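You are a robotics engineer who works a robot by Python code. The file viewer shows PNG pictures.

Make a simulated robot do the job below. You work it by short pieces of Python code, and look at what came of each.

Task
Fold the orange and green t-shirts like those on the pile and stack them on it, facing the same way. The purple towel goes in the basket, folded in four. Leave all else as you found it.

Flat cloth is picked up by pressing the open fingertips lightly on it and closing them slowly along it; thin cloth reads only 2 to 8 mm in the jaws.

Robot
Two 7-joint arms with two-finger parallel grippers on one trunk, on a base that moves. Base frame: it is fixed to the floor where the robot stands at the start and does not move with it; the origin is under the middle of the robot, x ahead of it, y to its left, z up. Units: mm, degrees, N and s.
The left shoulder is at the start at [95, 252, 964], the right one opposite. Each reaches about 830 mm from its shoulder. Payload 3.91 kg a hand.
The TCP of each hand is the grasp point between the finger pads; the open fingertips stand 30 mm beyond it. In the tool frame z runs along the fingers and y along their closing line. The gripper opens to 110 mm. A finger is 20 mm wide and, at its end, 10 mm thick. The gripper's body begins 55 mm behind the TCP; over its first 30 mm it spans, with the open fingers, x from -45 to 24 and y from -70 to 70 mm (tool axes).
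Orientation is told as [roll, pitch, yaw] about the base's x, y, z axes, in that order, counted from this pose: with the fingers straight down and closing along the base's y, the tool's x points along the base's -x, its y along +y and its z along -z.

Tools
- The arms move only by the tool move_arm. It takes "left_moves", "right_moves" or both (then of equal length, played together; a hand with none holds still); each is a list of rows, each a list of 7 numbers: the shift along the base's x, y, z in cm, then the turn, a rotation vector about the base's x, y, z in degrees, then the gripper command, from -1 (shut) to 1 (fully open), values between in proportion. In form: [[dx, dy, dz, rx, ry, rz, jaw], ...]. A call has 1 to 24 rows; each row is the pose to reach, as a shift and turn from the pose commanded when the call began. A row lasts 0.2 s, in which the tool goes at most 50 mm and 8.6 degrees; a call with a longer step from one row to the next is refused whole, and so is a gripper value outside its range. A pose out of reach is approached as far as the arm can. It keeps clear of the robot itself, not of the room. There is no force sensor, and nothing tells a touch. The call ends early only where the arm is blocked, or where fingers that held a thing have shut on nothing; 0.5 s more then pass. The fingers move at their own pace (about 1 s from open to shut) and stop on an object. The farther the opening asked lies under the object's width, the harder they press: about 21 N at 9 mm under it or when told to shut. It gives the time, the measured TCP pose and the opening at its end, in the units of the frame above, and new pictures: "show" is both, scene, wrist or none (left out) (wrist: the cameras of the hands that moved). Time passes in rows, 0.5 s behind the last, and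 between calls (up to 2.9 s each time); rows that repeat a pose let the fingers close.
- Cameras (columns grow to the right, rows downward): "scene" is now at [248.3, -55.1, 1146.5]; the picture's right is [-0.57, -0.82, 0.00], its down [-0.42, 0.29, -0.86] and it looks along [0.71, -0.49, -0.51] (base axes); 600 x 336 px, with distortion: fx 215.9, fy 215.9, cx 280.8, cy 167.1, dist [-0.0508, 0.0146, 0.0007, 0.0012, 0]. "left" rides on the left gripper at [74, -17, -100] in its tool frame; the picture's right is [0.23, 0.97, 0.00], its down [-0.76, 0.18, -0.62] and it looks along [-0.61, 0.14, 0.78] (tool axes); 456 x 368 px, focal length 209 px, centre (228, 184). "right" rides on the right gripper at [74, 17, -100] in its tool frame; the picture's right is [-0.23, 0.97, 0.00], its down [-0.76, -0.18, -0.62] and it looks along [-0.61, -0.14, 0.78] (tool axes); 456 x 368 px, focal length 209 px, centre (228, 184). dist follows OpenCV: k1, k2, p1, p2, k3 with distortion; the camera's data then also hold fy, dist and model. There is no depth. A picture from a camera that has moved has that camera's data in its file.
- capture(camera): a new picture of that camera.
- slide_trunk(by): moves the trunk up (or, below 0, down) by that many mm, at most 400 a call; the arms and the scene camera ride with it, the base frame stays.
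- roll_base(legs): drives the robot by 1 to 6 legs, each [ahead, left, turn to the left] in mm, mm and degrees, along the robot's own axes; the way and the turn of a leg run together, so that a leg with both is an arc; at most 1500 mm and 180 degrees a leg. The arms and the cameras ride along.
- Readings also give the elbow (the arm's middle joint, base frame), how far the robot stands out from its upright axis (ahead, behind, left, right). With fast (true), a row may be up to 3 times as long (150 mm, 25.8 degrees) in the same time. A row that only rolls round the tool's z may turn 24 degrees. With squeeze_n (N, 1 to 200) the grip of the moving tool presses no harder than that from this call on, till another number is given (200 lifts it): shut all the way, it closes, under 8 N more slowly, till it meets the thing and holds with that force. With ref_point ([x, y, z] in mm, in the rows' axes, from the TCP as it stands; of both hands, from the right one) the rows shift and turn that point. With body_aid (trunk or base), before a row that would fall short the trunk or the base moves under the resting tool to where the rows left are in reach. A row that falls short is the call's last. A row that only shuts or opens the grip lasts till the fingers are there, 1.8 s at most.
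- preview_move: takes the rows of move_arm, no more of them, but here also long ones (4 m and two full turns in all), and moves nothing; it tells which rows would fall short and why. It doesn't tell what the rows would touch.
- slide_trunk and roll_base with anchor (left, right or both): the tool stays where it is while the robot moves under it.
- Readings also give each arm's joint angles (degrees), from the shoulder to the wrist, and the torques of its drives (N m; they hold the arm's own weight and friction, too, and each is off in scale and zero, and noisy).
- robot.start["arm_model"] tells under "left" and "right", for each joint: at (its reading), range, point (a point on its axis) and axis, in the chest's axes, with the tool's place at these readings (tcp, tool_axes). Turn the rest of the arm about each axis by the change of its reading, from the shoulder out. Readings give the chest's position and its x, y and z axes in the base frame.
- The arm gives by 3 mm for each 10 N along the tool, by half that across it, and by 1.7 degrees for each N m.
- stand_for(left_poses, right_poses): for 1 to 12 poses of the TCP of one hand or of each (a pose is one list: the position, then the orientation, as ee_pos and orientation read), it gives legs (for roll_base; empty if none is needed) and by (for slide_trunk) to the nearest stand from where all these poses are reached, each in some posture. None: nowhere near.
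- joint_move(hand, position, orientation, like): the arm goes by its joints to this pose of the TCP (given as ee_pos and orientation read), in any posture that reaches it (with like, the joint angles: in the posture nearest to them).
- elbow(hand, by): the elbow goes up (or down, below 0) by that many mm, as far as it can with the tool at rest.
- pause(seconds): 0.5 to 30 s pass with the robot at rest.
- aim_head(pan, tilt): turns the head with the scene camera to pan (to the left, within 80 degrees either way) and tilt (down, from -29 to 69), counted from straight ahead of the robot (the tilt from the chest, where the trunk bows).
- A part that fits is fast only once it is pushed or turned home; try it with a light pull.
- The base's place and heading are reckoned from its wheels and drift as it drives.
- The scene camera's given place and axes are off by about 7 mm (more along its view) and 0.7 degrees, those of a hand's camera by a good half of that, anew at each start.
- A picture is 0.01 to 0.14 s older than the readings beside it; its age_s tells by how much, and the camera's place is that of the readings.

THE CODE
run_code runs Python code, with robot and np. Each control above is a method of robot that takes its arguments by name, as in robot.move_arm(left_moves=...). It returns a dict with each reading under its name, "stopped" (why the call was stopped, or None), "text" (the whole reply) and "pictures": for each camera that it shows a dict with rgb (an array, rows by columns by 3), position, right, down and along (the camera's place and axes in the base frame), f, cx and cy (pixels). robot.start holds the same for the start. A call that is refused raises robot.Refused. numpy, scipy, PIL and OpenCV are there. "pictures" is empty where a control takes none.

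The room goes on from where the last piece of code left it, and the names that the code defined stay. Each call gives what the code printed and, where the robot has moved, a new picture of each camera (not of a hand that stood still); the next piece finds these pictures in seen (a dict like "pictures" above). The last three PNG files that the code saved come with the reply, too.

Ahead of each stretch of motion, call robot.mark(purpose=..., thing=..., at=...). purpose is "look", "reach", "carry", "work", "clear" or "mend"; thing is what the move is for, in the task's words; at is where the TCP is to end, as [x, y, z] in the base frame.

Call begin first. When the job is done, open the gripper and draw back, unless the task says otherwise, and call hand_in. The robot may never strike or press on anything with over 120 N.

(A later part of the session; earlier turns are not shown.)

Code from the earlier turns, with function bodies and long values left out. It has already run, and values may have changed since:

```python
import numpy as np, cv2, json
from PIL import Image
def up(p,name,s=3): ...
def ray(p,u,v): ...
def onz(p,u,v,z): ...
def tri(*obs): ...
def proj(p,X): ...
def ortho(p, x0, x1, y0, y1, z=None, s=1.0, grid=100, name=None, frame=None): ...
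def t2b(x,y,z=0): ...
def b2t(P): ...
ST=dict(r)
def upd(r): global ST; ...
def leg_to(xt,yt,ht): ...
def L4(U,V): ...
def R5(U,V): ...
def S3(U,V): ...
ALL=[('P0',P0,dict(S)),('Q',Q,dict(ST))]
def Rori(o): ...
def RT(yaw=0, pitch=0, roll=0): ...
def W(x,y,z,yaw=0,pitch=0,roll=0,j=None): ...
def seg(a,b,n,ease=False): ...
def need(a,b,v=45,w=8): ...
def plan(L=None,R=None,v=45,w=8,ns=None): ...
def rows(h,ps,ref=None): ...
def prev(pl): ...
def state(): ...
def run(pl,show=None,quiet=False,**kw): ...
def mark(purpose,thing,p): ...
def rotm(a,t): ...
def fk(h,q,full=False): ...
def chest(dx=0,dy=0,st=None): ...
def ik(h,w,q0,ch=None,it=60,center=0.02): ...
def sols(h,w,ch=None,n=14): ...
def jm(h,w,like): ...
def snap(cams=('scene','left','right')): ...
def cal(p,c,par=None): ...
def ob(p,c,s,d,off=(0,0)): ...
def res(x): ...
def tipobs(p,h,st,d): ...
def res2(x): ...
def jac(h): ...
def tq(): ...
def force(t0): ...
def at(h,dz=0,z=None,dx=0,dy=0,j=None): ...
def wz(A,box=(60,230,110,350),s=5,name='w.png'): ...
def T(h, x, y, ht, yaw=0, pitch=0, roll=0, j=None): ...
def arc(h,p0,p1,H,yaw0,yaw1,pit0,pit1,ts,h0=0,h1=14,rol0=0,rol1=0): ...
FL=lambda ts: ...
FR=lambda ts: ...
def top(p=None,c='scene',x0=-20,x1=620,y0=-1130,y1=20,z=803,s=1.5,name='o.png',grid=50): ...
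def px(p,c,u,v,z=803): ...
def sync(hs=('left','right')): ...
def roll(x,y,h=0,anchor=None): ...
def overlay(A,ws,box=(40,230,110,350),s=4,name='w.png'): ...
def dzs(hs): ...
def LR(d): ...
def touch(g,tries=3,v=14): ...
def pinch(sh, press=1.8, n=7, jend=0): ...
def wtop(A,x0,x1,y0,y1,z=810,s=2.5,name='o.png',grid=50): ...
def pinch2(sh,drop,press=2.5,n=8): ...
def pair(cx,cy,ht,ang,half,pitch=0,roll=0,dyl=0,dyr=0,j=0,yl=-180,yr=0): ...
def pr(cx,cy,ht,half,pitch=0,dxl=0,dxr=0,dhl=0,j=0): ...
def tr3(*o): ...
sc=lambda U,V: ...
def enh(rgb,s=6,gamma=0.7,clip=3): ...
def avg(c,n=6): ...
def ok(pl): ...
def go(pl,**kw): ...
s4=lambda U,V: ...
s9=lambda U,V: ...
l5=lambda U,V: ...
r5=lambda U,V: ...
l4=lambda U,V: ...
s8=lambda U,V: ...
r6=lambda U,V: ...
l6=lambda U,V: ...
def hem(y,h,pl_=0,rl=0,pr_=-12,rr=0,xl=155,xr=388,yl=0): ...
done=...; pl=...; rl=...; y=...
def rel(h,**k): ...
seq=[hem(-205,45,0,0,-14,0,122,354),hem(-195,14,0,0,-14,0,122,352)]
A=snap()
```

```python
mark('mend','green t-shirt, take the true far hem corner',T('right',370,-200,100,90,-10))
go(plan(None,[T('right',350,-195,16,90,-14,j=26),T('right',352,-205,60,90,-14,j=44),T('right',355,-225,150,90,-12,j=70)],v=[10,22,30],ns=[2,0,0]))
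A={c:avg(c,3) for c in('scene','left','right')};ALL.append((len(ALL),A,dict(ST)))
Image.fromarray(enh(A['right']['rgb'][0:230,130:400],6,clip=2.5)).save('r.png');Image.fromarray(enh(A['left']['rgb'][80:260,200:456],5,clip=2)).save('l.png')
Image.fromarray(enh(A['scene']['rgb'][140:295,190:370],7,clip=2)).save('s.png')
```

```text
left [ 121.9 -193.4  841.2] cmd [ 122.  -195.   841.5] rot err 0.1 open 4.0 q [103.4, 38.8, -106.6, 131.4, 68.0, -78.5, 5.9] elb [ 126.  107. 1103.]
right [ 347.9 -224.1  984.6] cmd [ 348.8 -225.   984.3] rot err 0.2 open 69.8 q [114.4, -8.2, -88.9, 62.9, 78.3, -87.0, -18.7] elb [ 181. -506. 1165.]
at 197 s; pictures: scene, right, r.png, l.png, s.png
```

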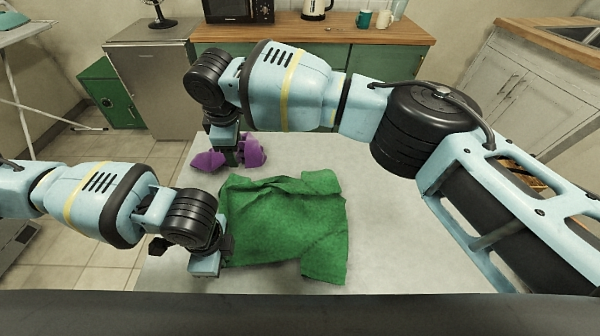

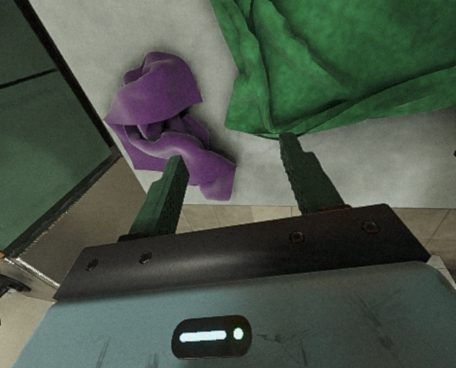

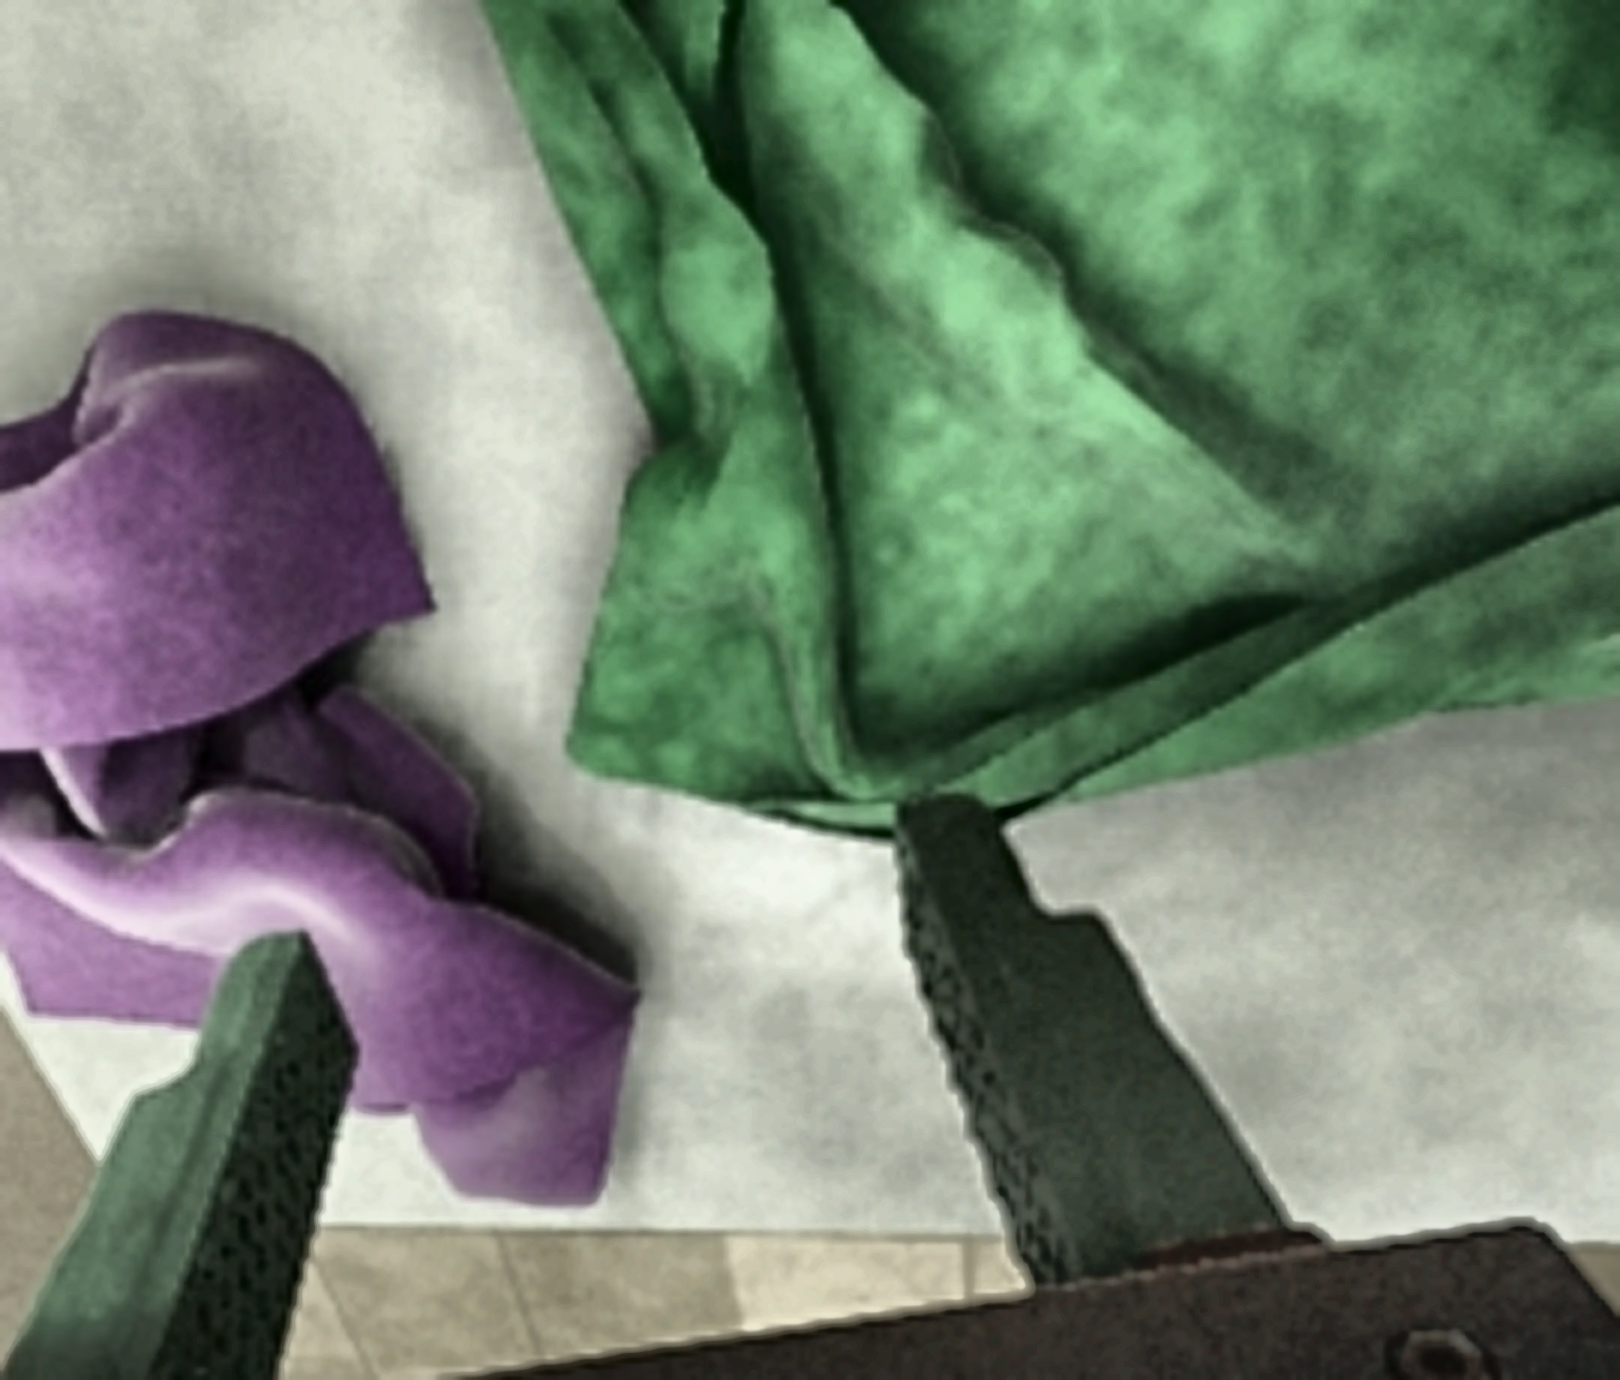

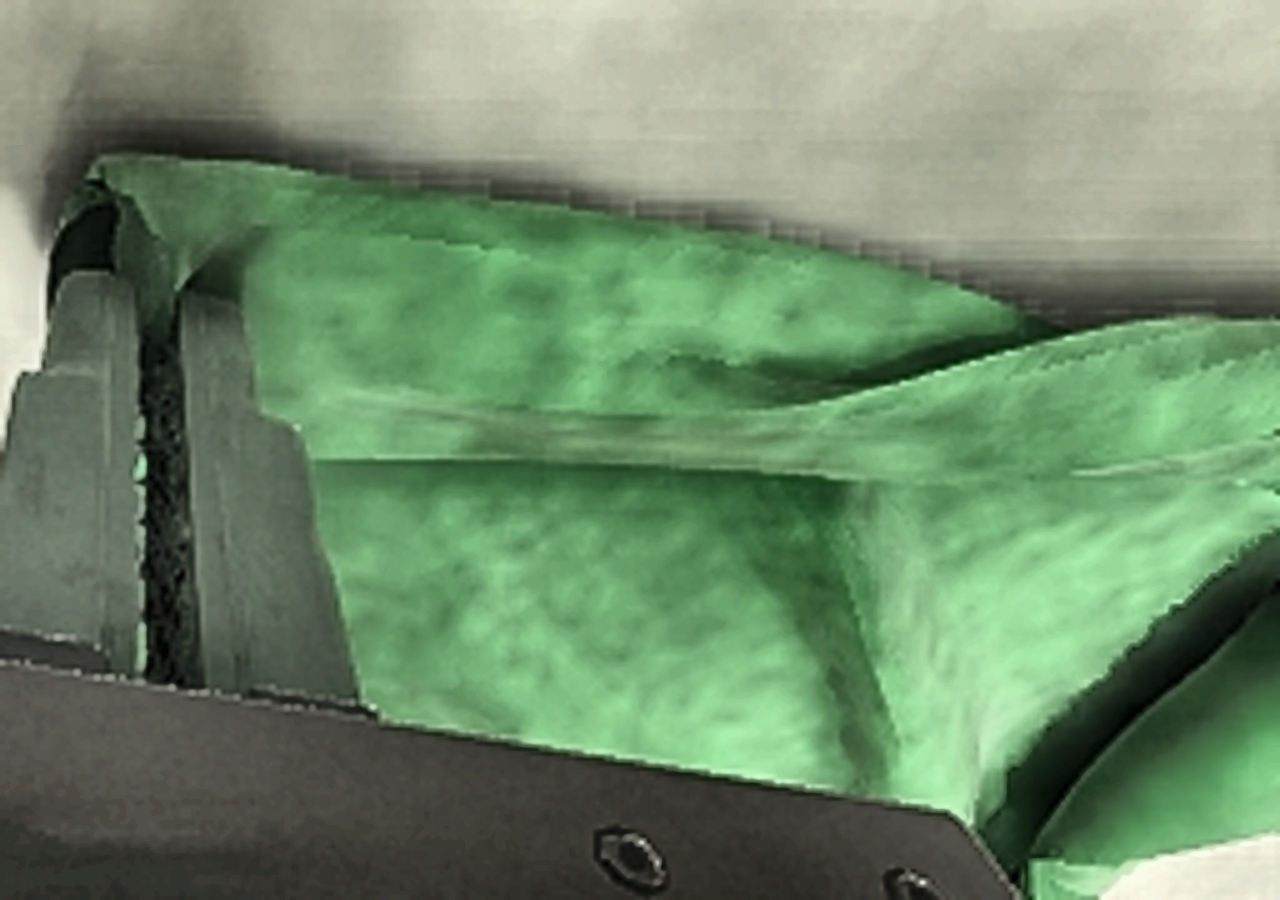

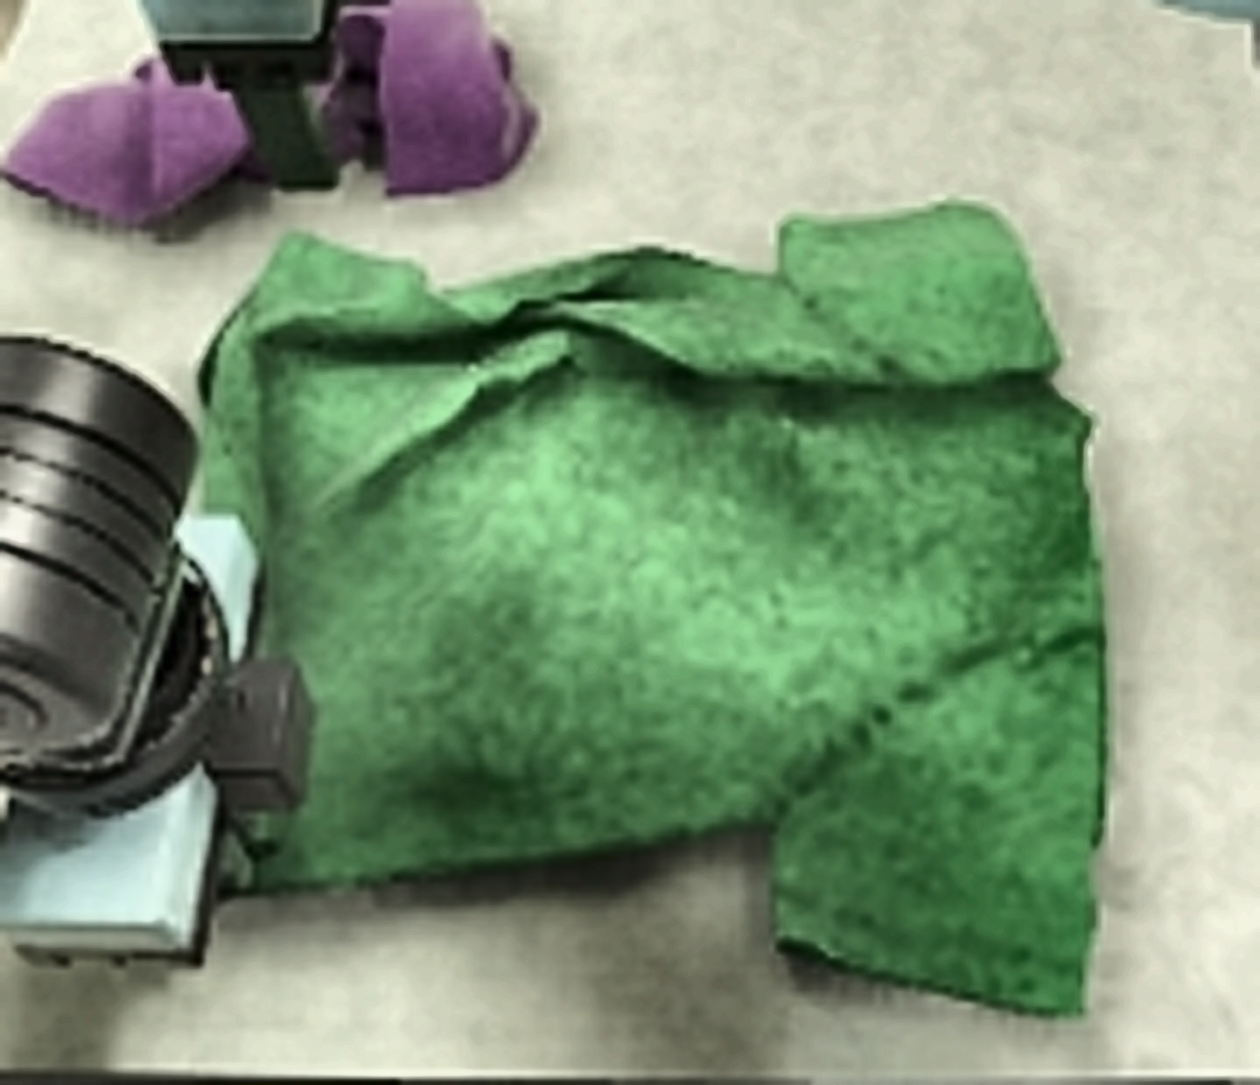

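```python
print('B',px(A['right'],'right',130+570/6,755/6,803),px(A['right'],'right',130+630/6,480/6,803))
mark('work','green t-shirt, unroll the hem corner',T('left',135,-130,5,-90))
Lw=[T('left',122,-195,14,-90,j=24),T('left',130,-215,42,-90,j=24),T('left',136,-240,30,-90,j=24),T('left',136,-232,5,-90,j=24),T('left',134,-140,4,-90,j=24),T('left',125,-165,90,-90,j=38)]
go(plan(Lw,None,v=[10,25,25,15,16,30],ns=[2,0,0,0,0,0]))
roll(-180,-262,anchor='left')
A={c:avg(c,3) for c in('scene','left','right')};ALL.append((len(ALL),A,dict(ST)))
Image.fromarray(enh(A['right']['rgb'][0:230,130:456],4,clip=2.5)).save('r.png');Image.fromarray(enh(A['left']['rgb'][40:240,150:456],5,clip=2)).save('l.png')
```

```text
B [ 404.2 -182.2  803. ] [ 377.3 -239.7  803. ]
left [ 125.2 -164.4  917.2] cmd [ 125.  -165.   917.5] rot err 0.2 open 37.8 q [113.8, 46.0, -102.2, 137.6, 80.4, -81.8, 2.2] elb [ 107.  140. 1156.]
right [ 348.1 -224.1  984.6] cmd [ 348.8 -225.   984.3] rot err 0.2 open 69.8 q [114.3, -8.2, -89.0, 62.9, 78.3, -86.9, -18.7] elb [ 181. -506. 1165.]
base [-180.3 -265.7  -15.6] None
at 205 s; pictures: scene, right, left, r.png, l.png
```

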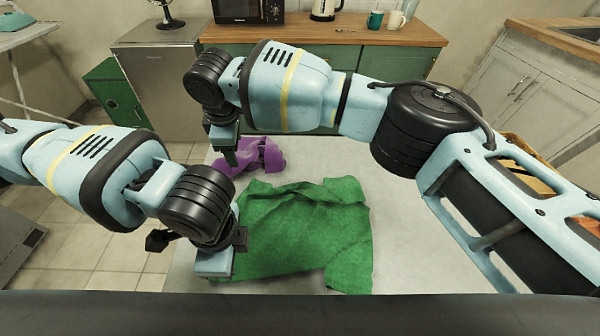

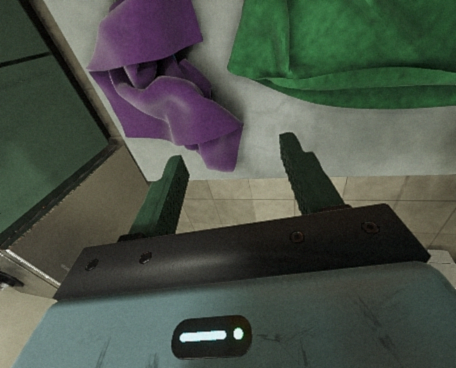

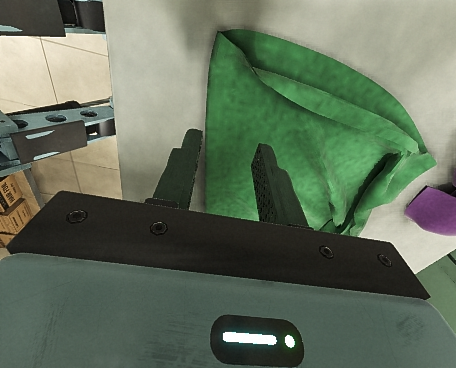

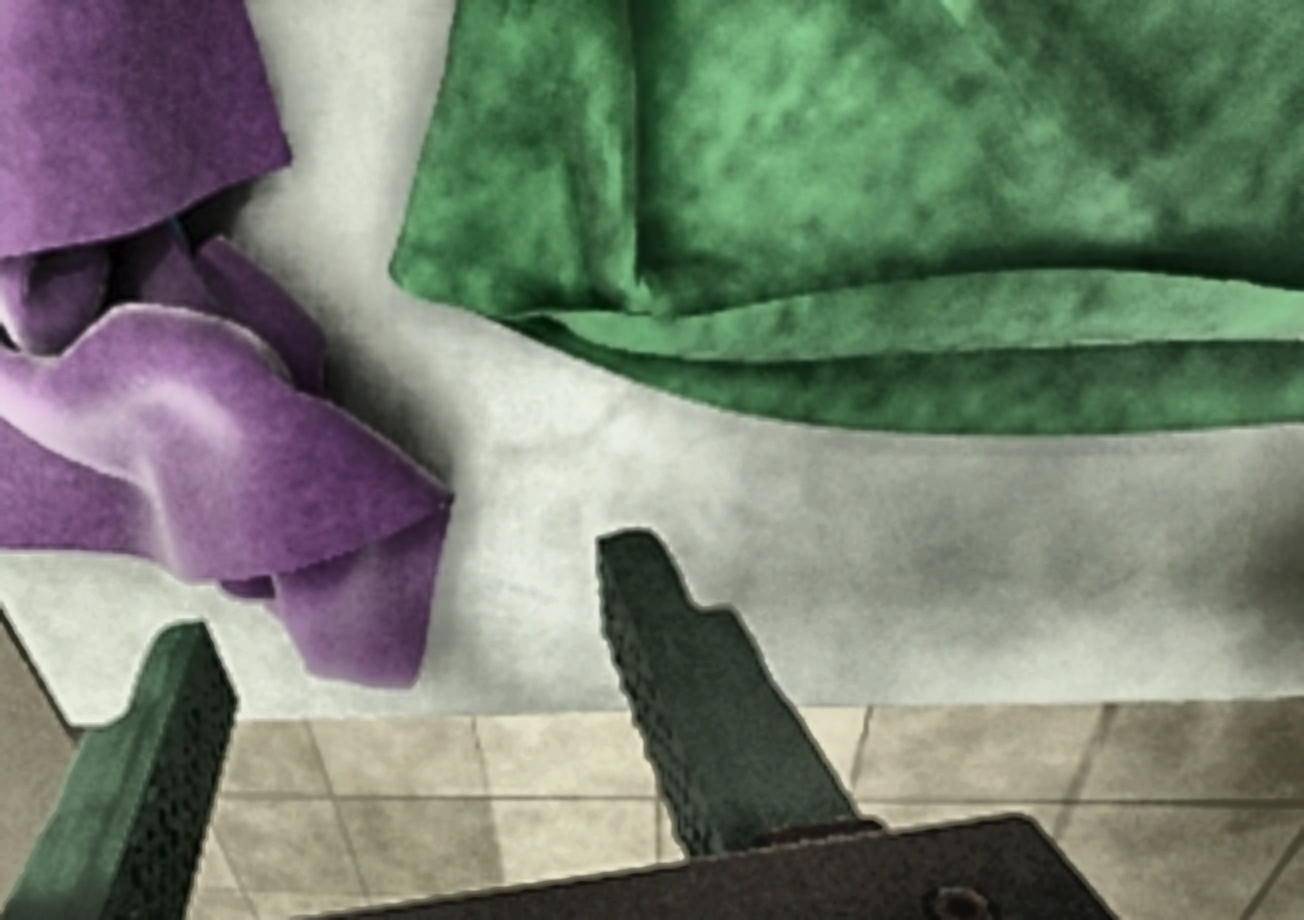

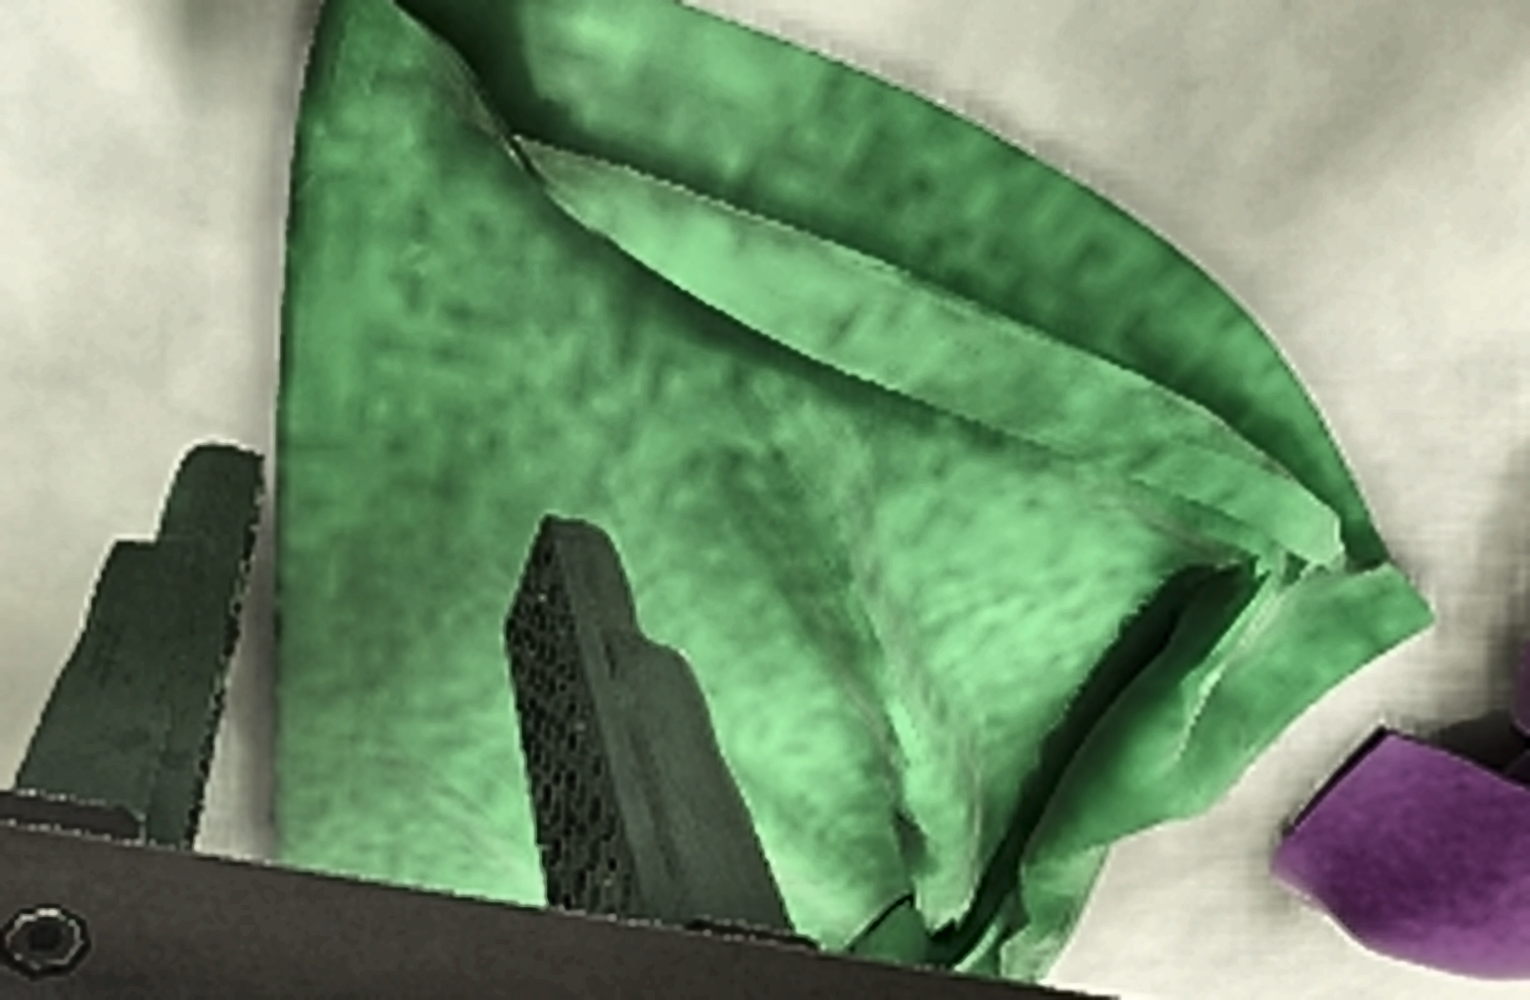

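```python
print('A',px(A['left'],'left',219,32,804),px(A['left'],'left',209,75,804),px(A['left'],'left',205.5,130,804))
print('B',px(A['right'],'right',130+392/4,275/4,803),px(A['right'],'right',130+455/4,0,803),'L view',px(A['left'],'left',150+1435/5,40+615/5,803))
wtop({'left':A['left'],'right':A['right']},60,460,-330,-60,z=804,s=2.2)
```

```text
A [ 106.4 -108.1  804. ] [ 103.6 -141.6  804. ] [ 108.8 -195.6  804. ]
B [ 405.4 -187.4  803. ] [ 375.7 -244.4  803. ] L view [ 392.6 -176.9  803. ]
at 205 s; pictures: o.png
```

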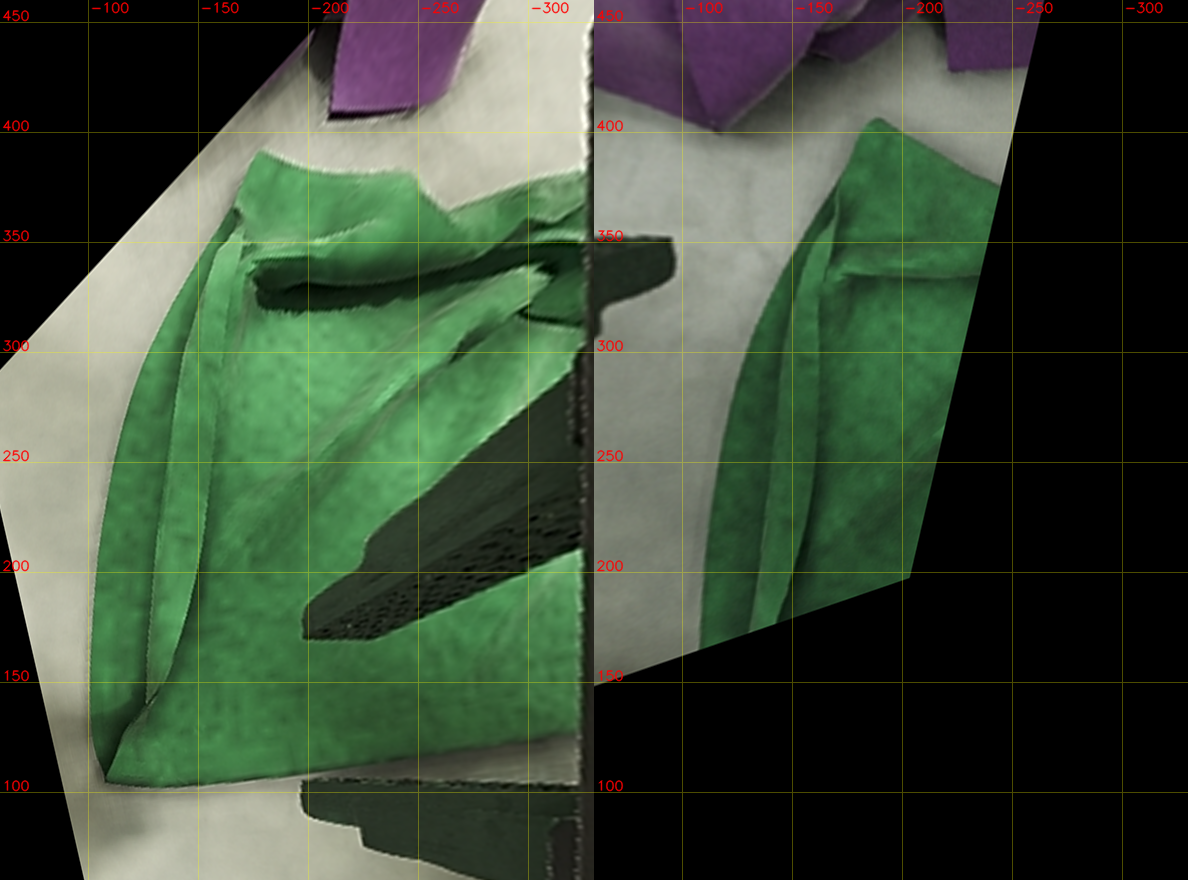

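```python
gl=T('left',118,-126,0,-90,j=36);gr=T('right',384,-198,0,63,j=36)
mark('reach','green t-shirt, both hem corners',gl)
print(ok(plan([T('left',118,-126,40,-90,j=36),gl],[T('right',384,-198,45,63,j=36),gr],v=30)))
go(plan([T('left',118,-126,40,-90,j=36)],[T('right',384,-198,45,63,j=36)],v=30))
A=snap(('left','right'));overlay(A,dict(left=gl,right=gr));t0=tq()
```

```text
True
left [ 117.3 -126.1  867.7] cmd [ 118.  -126.   867.5] rot err 0.3 open 37.8 q [107.2, 39.0, -107.0, 138.3, 69.9, -80.1, 11.7] elb [ 150.  175. 1120.]
right [ 383.3 -198.6  880. ] cmd [ 384. -198.  880.] rot err 0.1 open 36.0 q [102.8, -7.6, -87.9, 50.4, 79.1, -85.5, -4.8] elb [ 198. -443. 1099.]
at 206 s; pictures: scene, right, left, w.png
```

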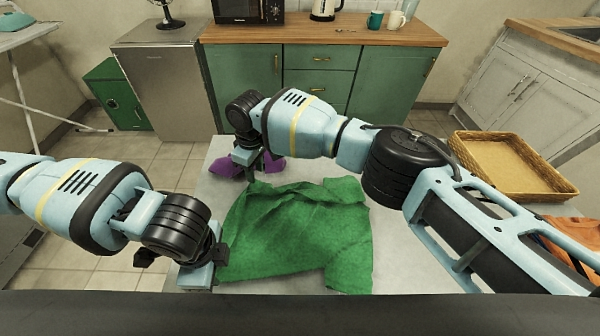

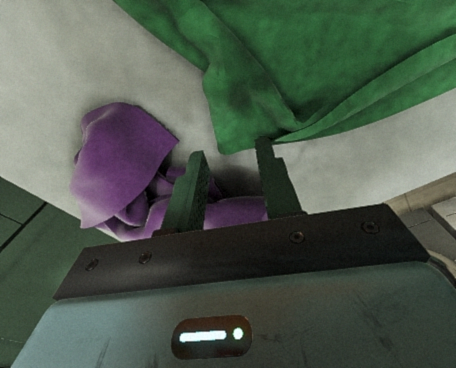

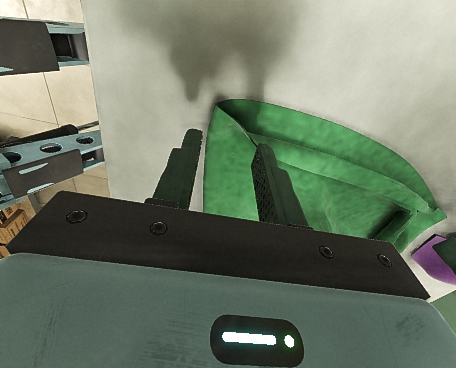

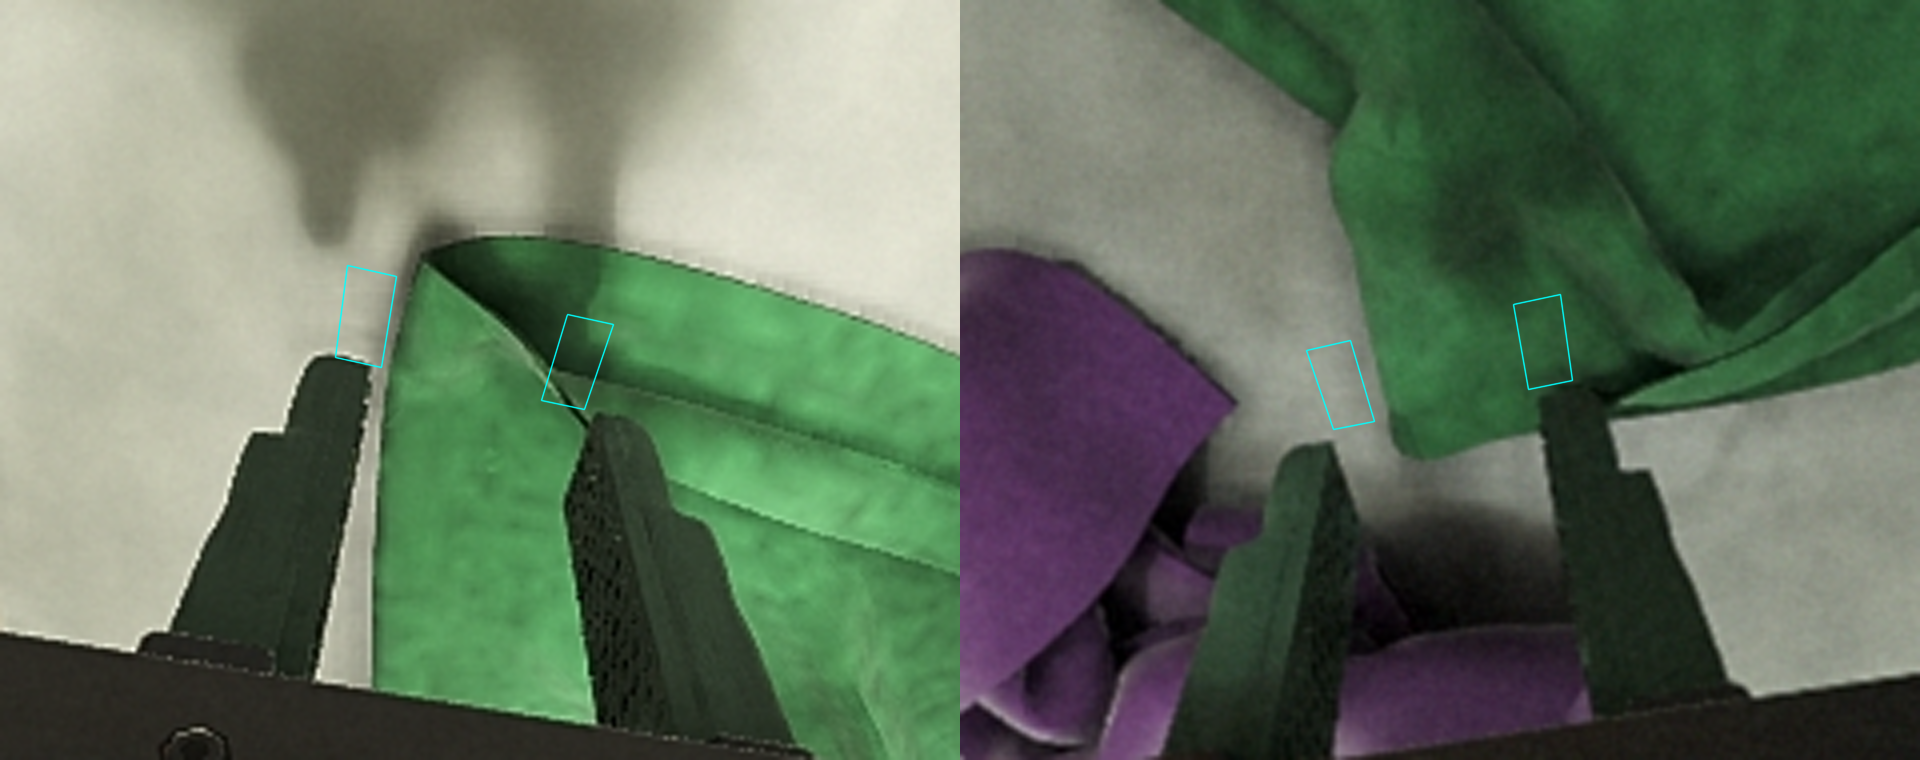

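```python
gl=T('left',117,-124,-1,-90,j=32);gr=T('right',382,-197,-1,63,j=34)
touch(dict(left=gl,right=gr),v=16);force(t0)
mark('work','green t-shirt, pinch both hem corners',T('left',128,-124,0,-90))
pinch(dict(left=(11,0),right=(-11,5)),n=6)
go(plan([T('left',135,-165,60,-90,j=0)],[T('right',385,-215,60,78,-8,j=0)],v=20))
A=snap();wz(A,(0,230,0,456),2)
```

```text
dz {'left': np.float64(3.4), 'right': np.float64(1.4)} {'left': 829.9, 'right': 835.4}
left F [ 4.  -1.8  9.5] dz 3.4 open 29.5
right F [ 0.7 -1.   3.2] dz 1.4 open 32.8
left [ 127.8 -124.5  830.5] cmd [ 128.  -124.   828.1] rot err 0.2 open 5.8 q [104.1, 38.5, -110.5, 133.4, 65.3, -76.4, 9.1] elb [ 149.  172. 1103.]
right [ 370.5 -191.6  835.1] cmd [ 371.  -192.   833.6] rot err 0.3 open 3.0 q [99.3, -8.5, -91.6, 49.8, 78.0, -80.8, -3.6] elb [ 191. -438. 1079.]
left [ 134.2 -164.5  887.9] cmd [ 135.  -165.   887.5] rot err 0.1 open 5.8 q [109.0, 31.7, -102.9, 133.1, 76.1, -81.6, 12.8] elb [ 173.  138. 1129.]
right [ 380.  -215.4  894.8] cmd [ 380.8 -215.   894.7] rot err 0.3 open 2.8 q [105.3, -0.1, -91.0, 66.5, 74.8, -82.3, -10.2] elb [ 207. -486. 1111.]
at 211 s; pictures: scene, right, left, w.png
```

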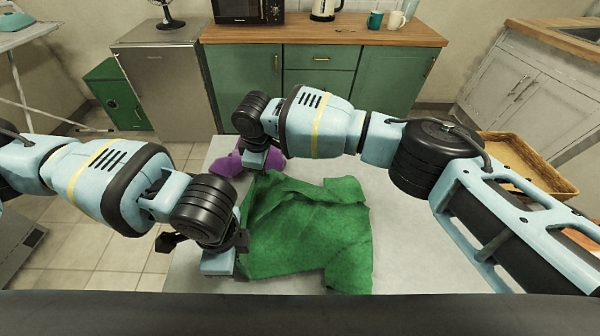

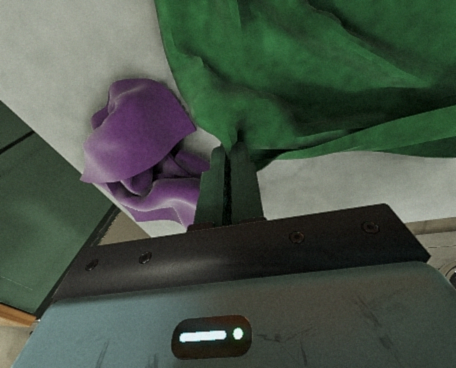

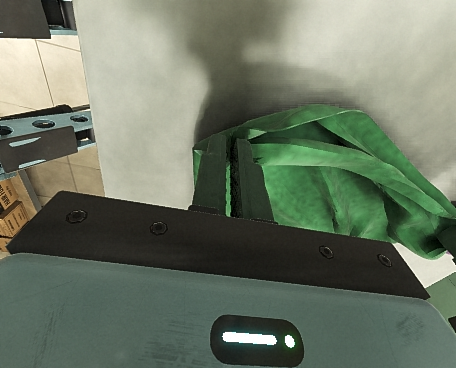

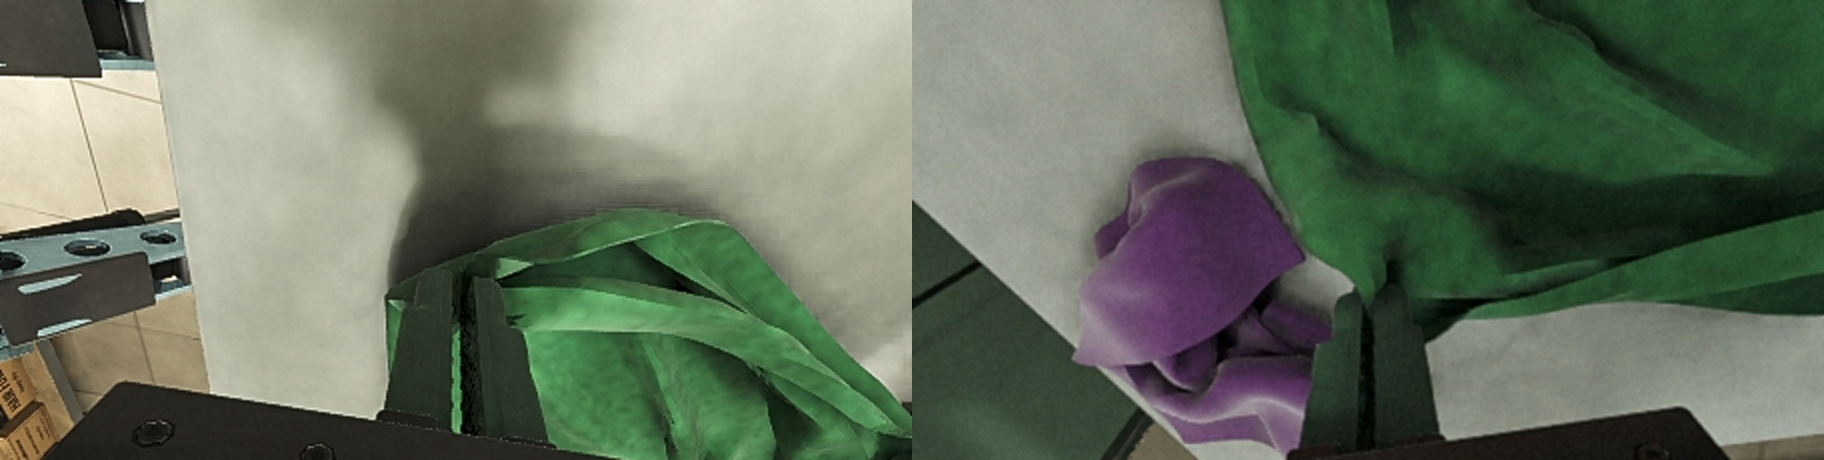

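```python
mark('work','green t-shirt, lift by both hem corners',T('left',155,-245,480,-90))
seq=[hem(-235,150,0,-6,-16,3,142,402,15),hem(-245,260,0,-20,-26,8,150,415,5),hem(-245,370,0,-40,-35,15,155,422),hem(-245,480,0,-60,-44,22,155,422)]
go(plan([s[0] for s in seq],[s[1] for s in seq],v=34))
mark('carry','green t-shirt, lay it flat, print down',T('left',158,-350,15,-90))
roll(-180,-785);state()
A=snap();wz(A,(0,368,0,456),2);up(A['scene'],'s.png',3)
```

```text
left [ 154.7 -217.9 1292.3] cmd [ 155.  -219.  1292.5] rot err 0.2 open 3.2 q [120.8, 43.3, -51.0, 122.9, 120.9, -62.0, 0.7] elb [ 131.  199. 1211.]
right [ 401.  -253.2 1305.4] cmd [ 401.2 -253.1 1305. ] rot err 0.2 open 2.8 q [137.3, 13.8, -73.4, 82.7, 73.0, -82.9, -10.1] elb [ 177. -568. 1300.]
base [-183.8 -791.9  -16.4] None
left [ 152.9 -748.7 1291.8] cmd [ 152.9 -748.7 1291.8] rot err 0.0 open 3.2 q [120.8, 43.3, -51.1, 122.9, 120.9, -62.0, 0.7] elb [ 136. -332. 1211.]
right [ 398.  -787.6 1305.2] cmd [ 398.  -787.6 1305.2] rot err 0.0 open 2.8 q [137.3, 13.8, -73.4, 82.8, 73.0, -83.0, -10.0] elb [  170. -1100.  1300.]
at 221 s; pictures: scene, right, left, w.png, s.png
```

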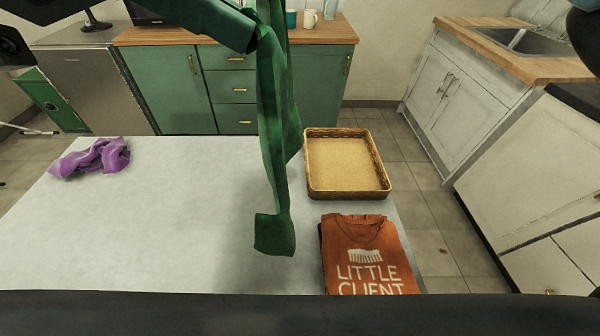

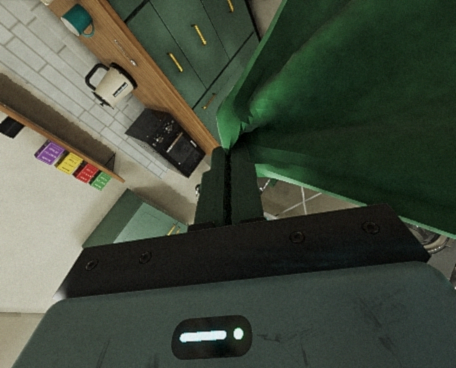

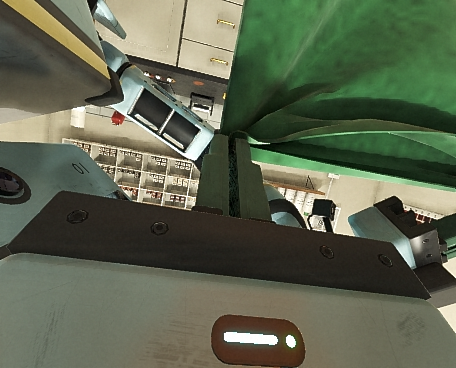

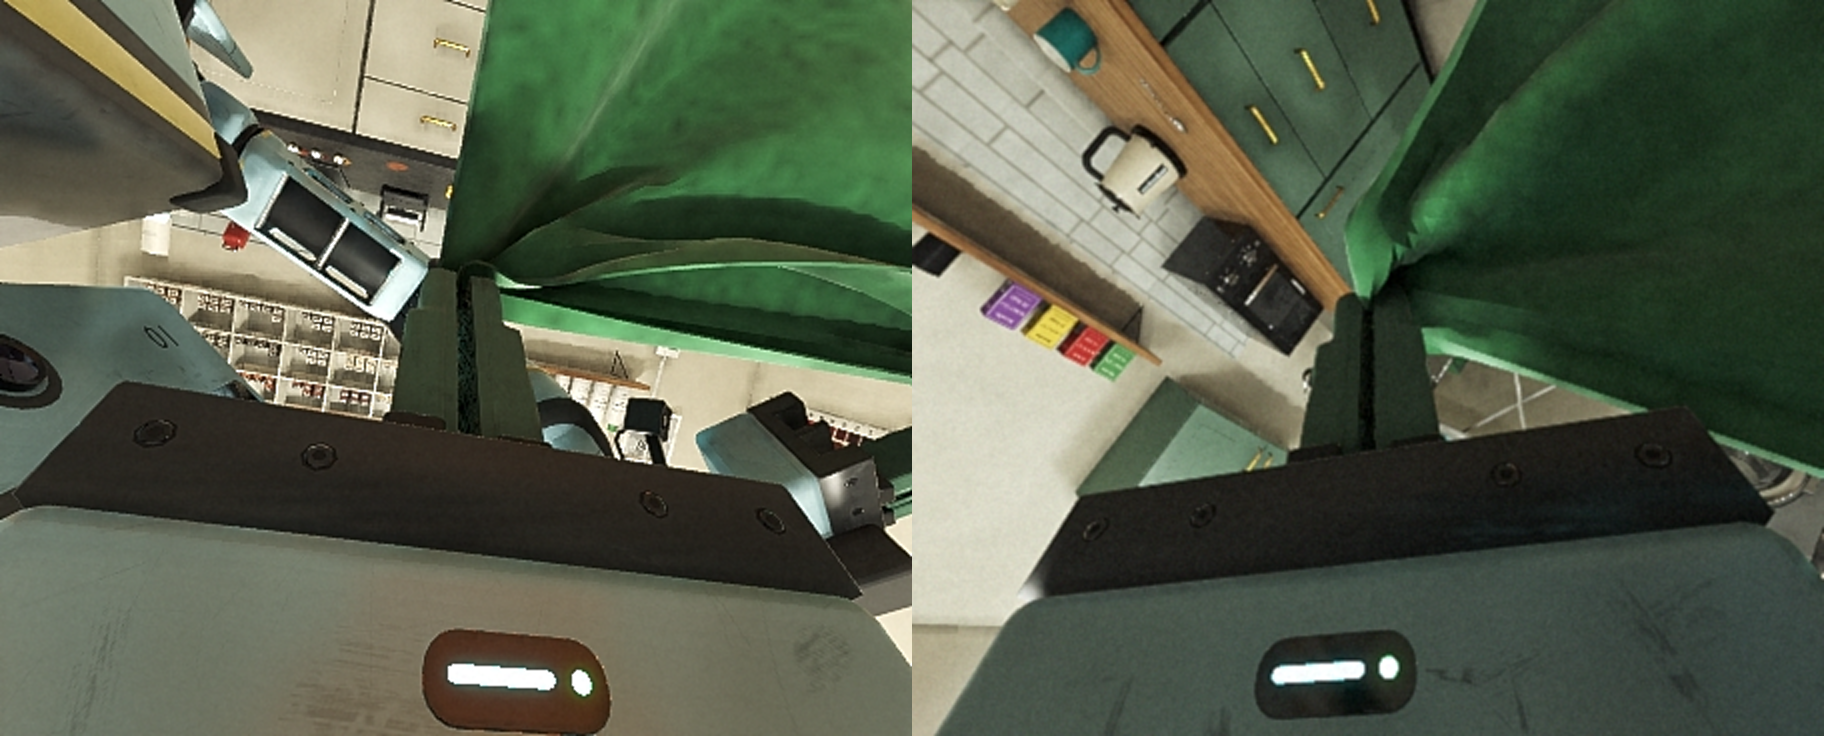

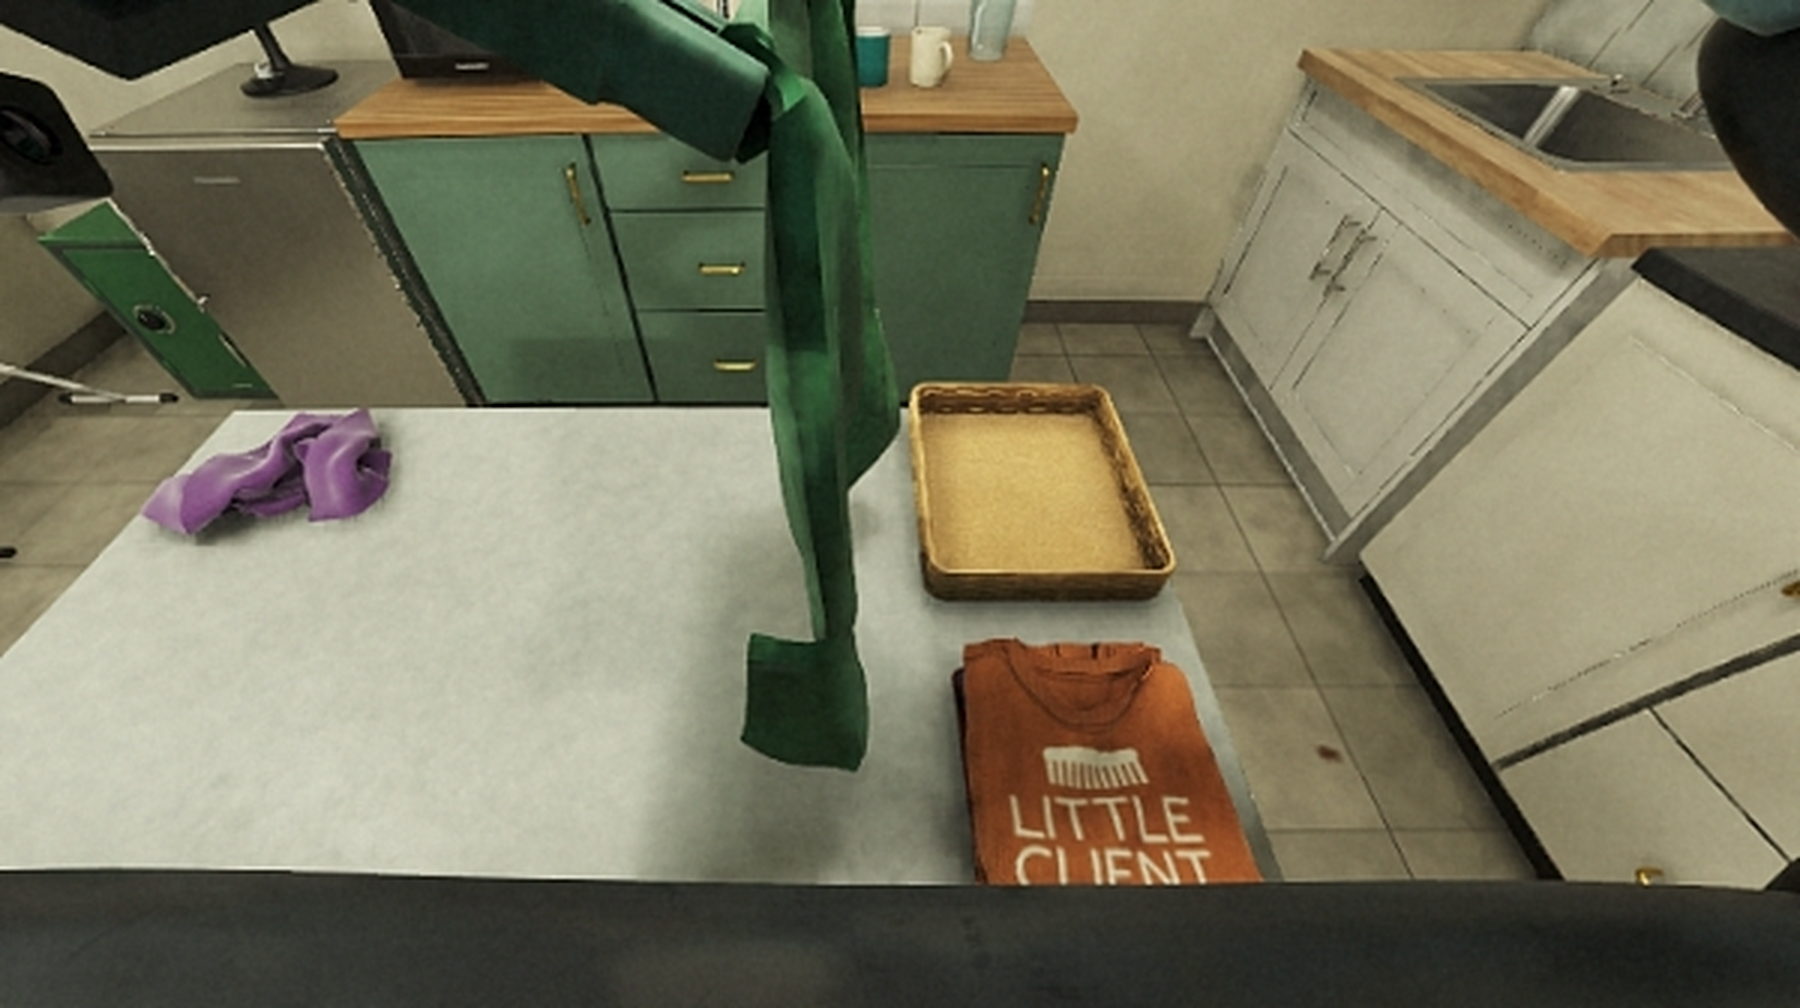

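```python
state()
```

```text
left [ 152.9 -748.7 1291.8] cmd [ 152.9 -748.7 1291.8] rot err 0.0 open 3.2 q [120.8, 43.3, -51.1, 122.9, 120.9, -62.0, 0.7] elb [ 136. -332. 1211.]
right [ 398.  -787.6 1305.2] cmd [ 398.  -787.6 1305.2] rot err 0.0 open 2.8 q [137.3, 13.8, -73.4, 82.8, 73.0, -83.0, -10.0] elb [  170. -1100.  1300.]
at 221 s; pictures: none, as the robot has not moved
```

```python
A={c:avg(c,4) for c in('scene','left','right')}
Image.fromarray(cv2.resize(A['scene']['rgb'],None,fx=2.5,fy=2.5,interpolation=cv2.INTER_CUBIC)).save('s.png')
wz(A,(0,368,0,456),2)
print(b2t(A['scene']['position']))
```

```text
[   1.90721196 -793.31064063 1327.7       ]
at 222 s; pictures: s.png, w.png
```

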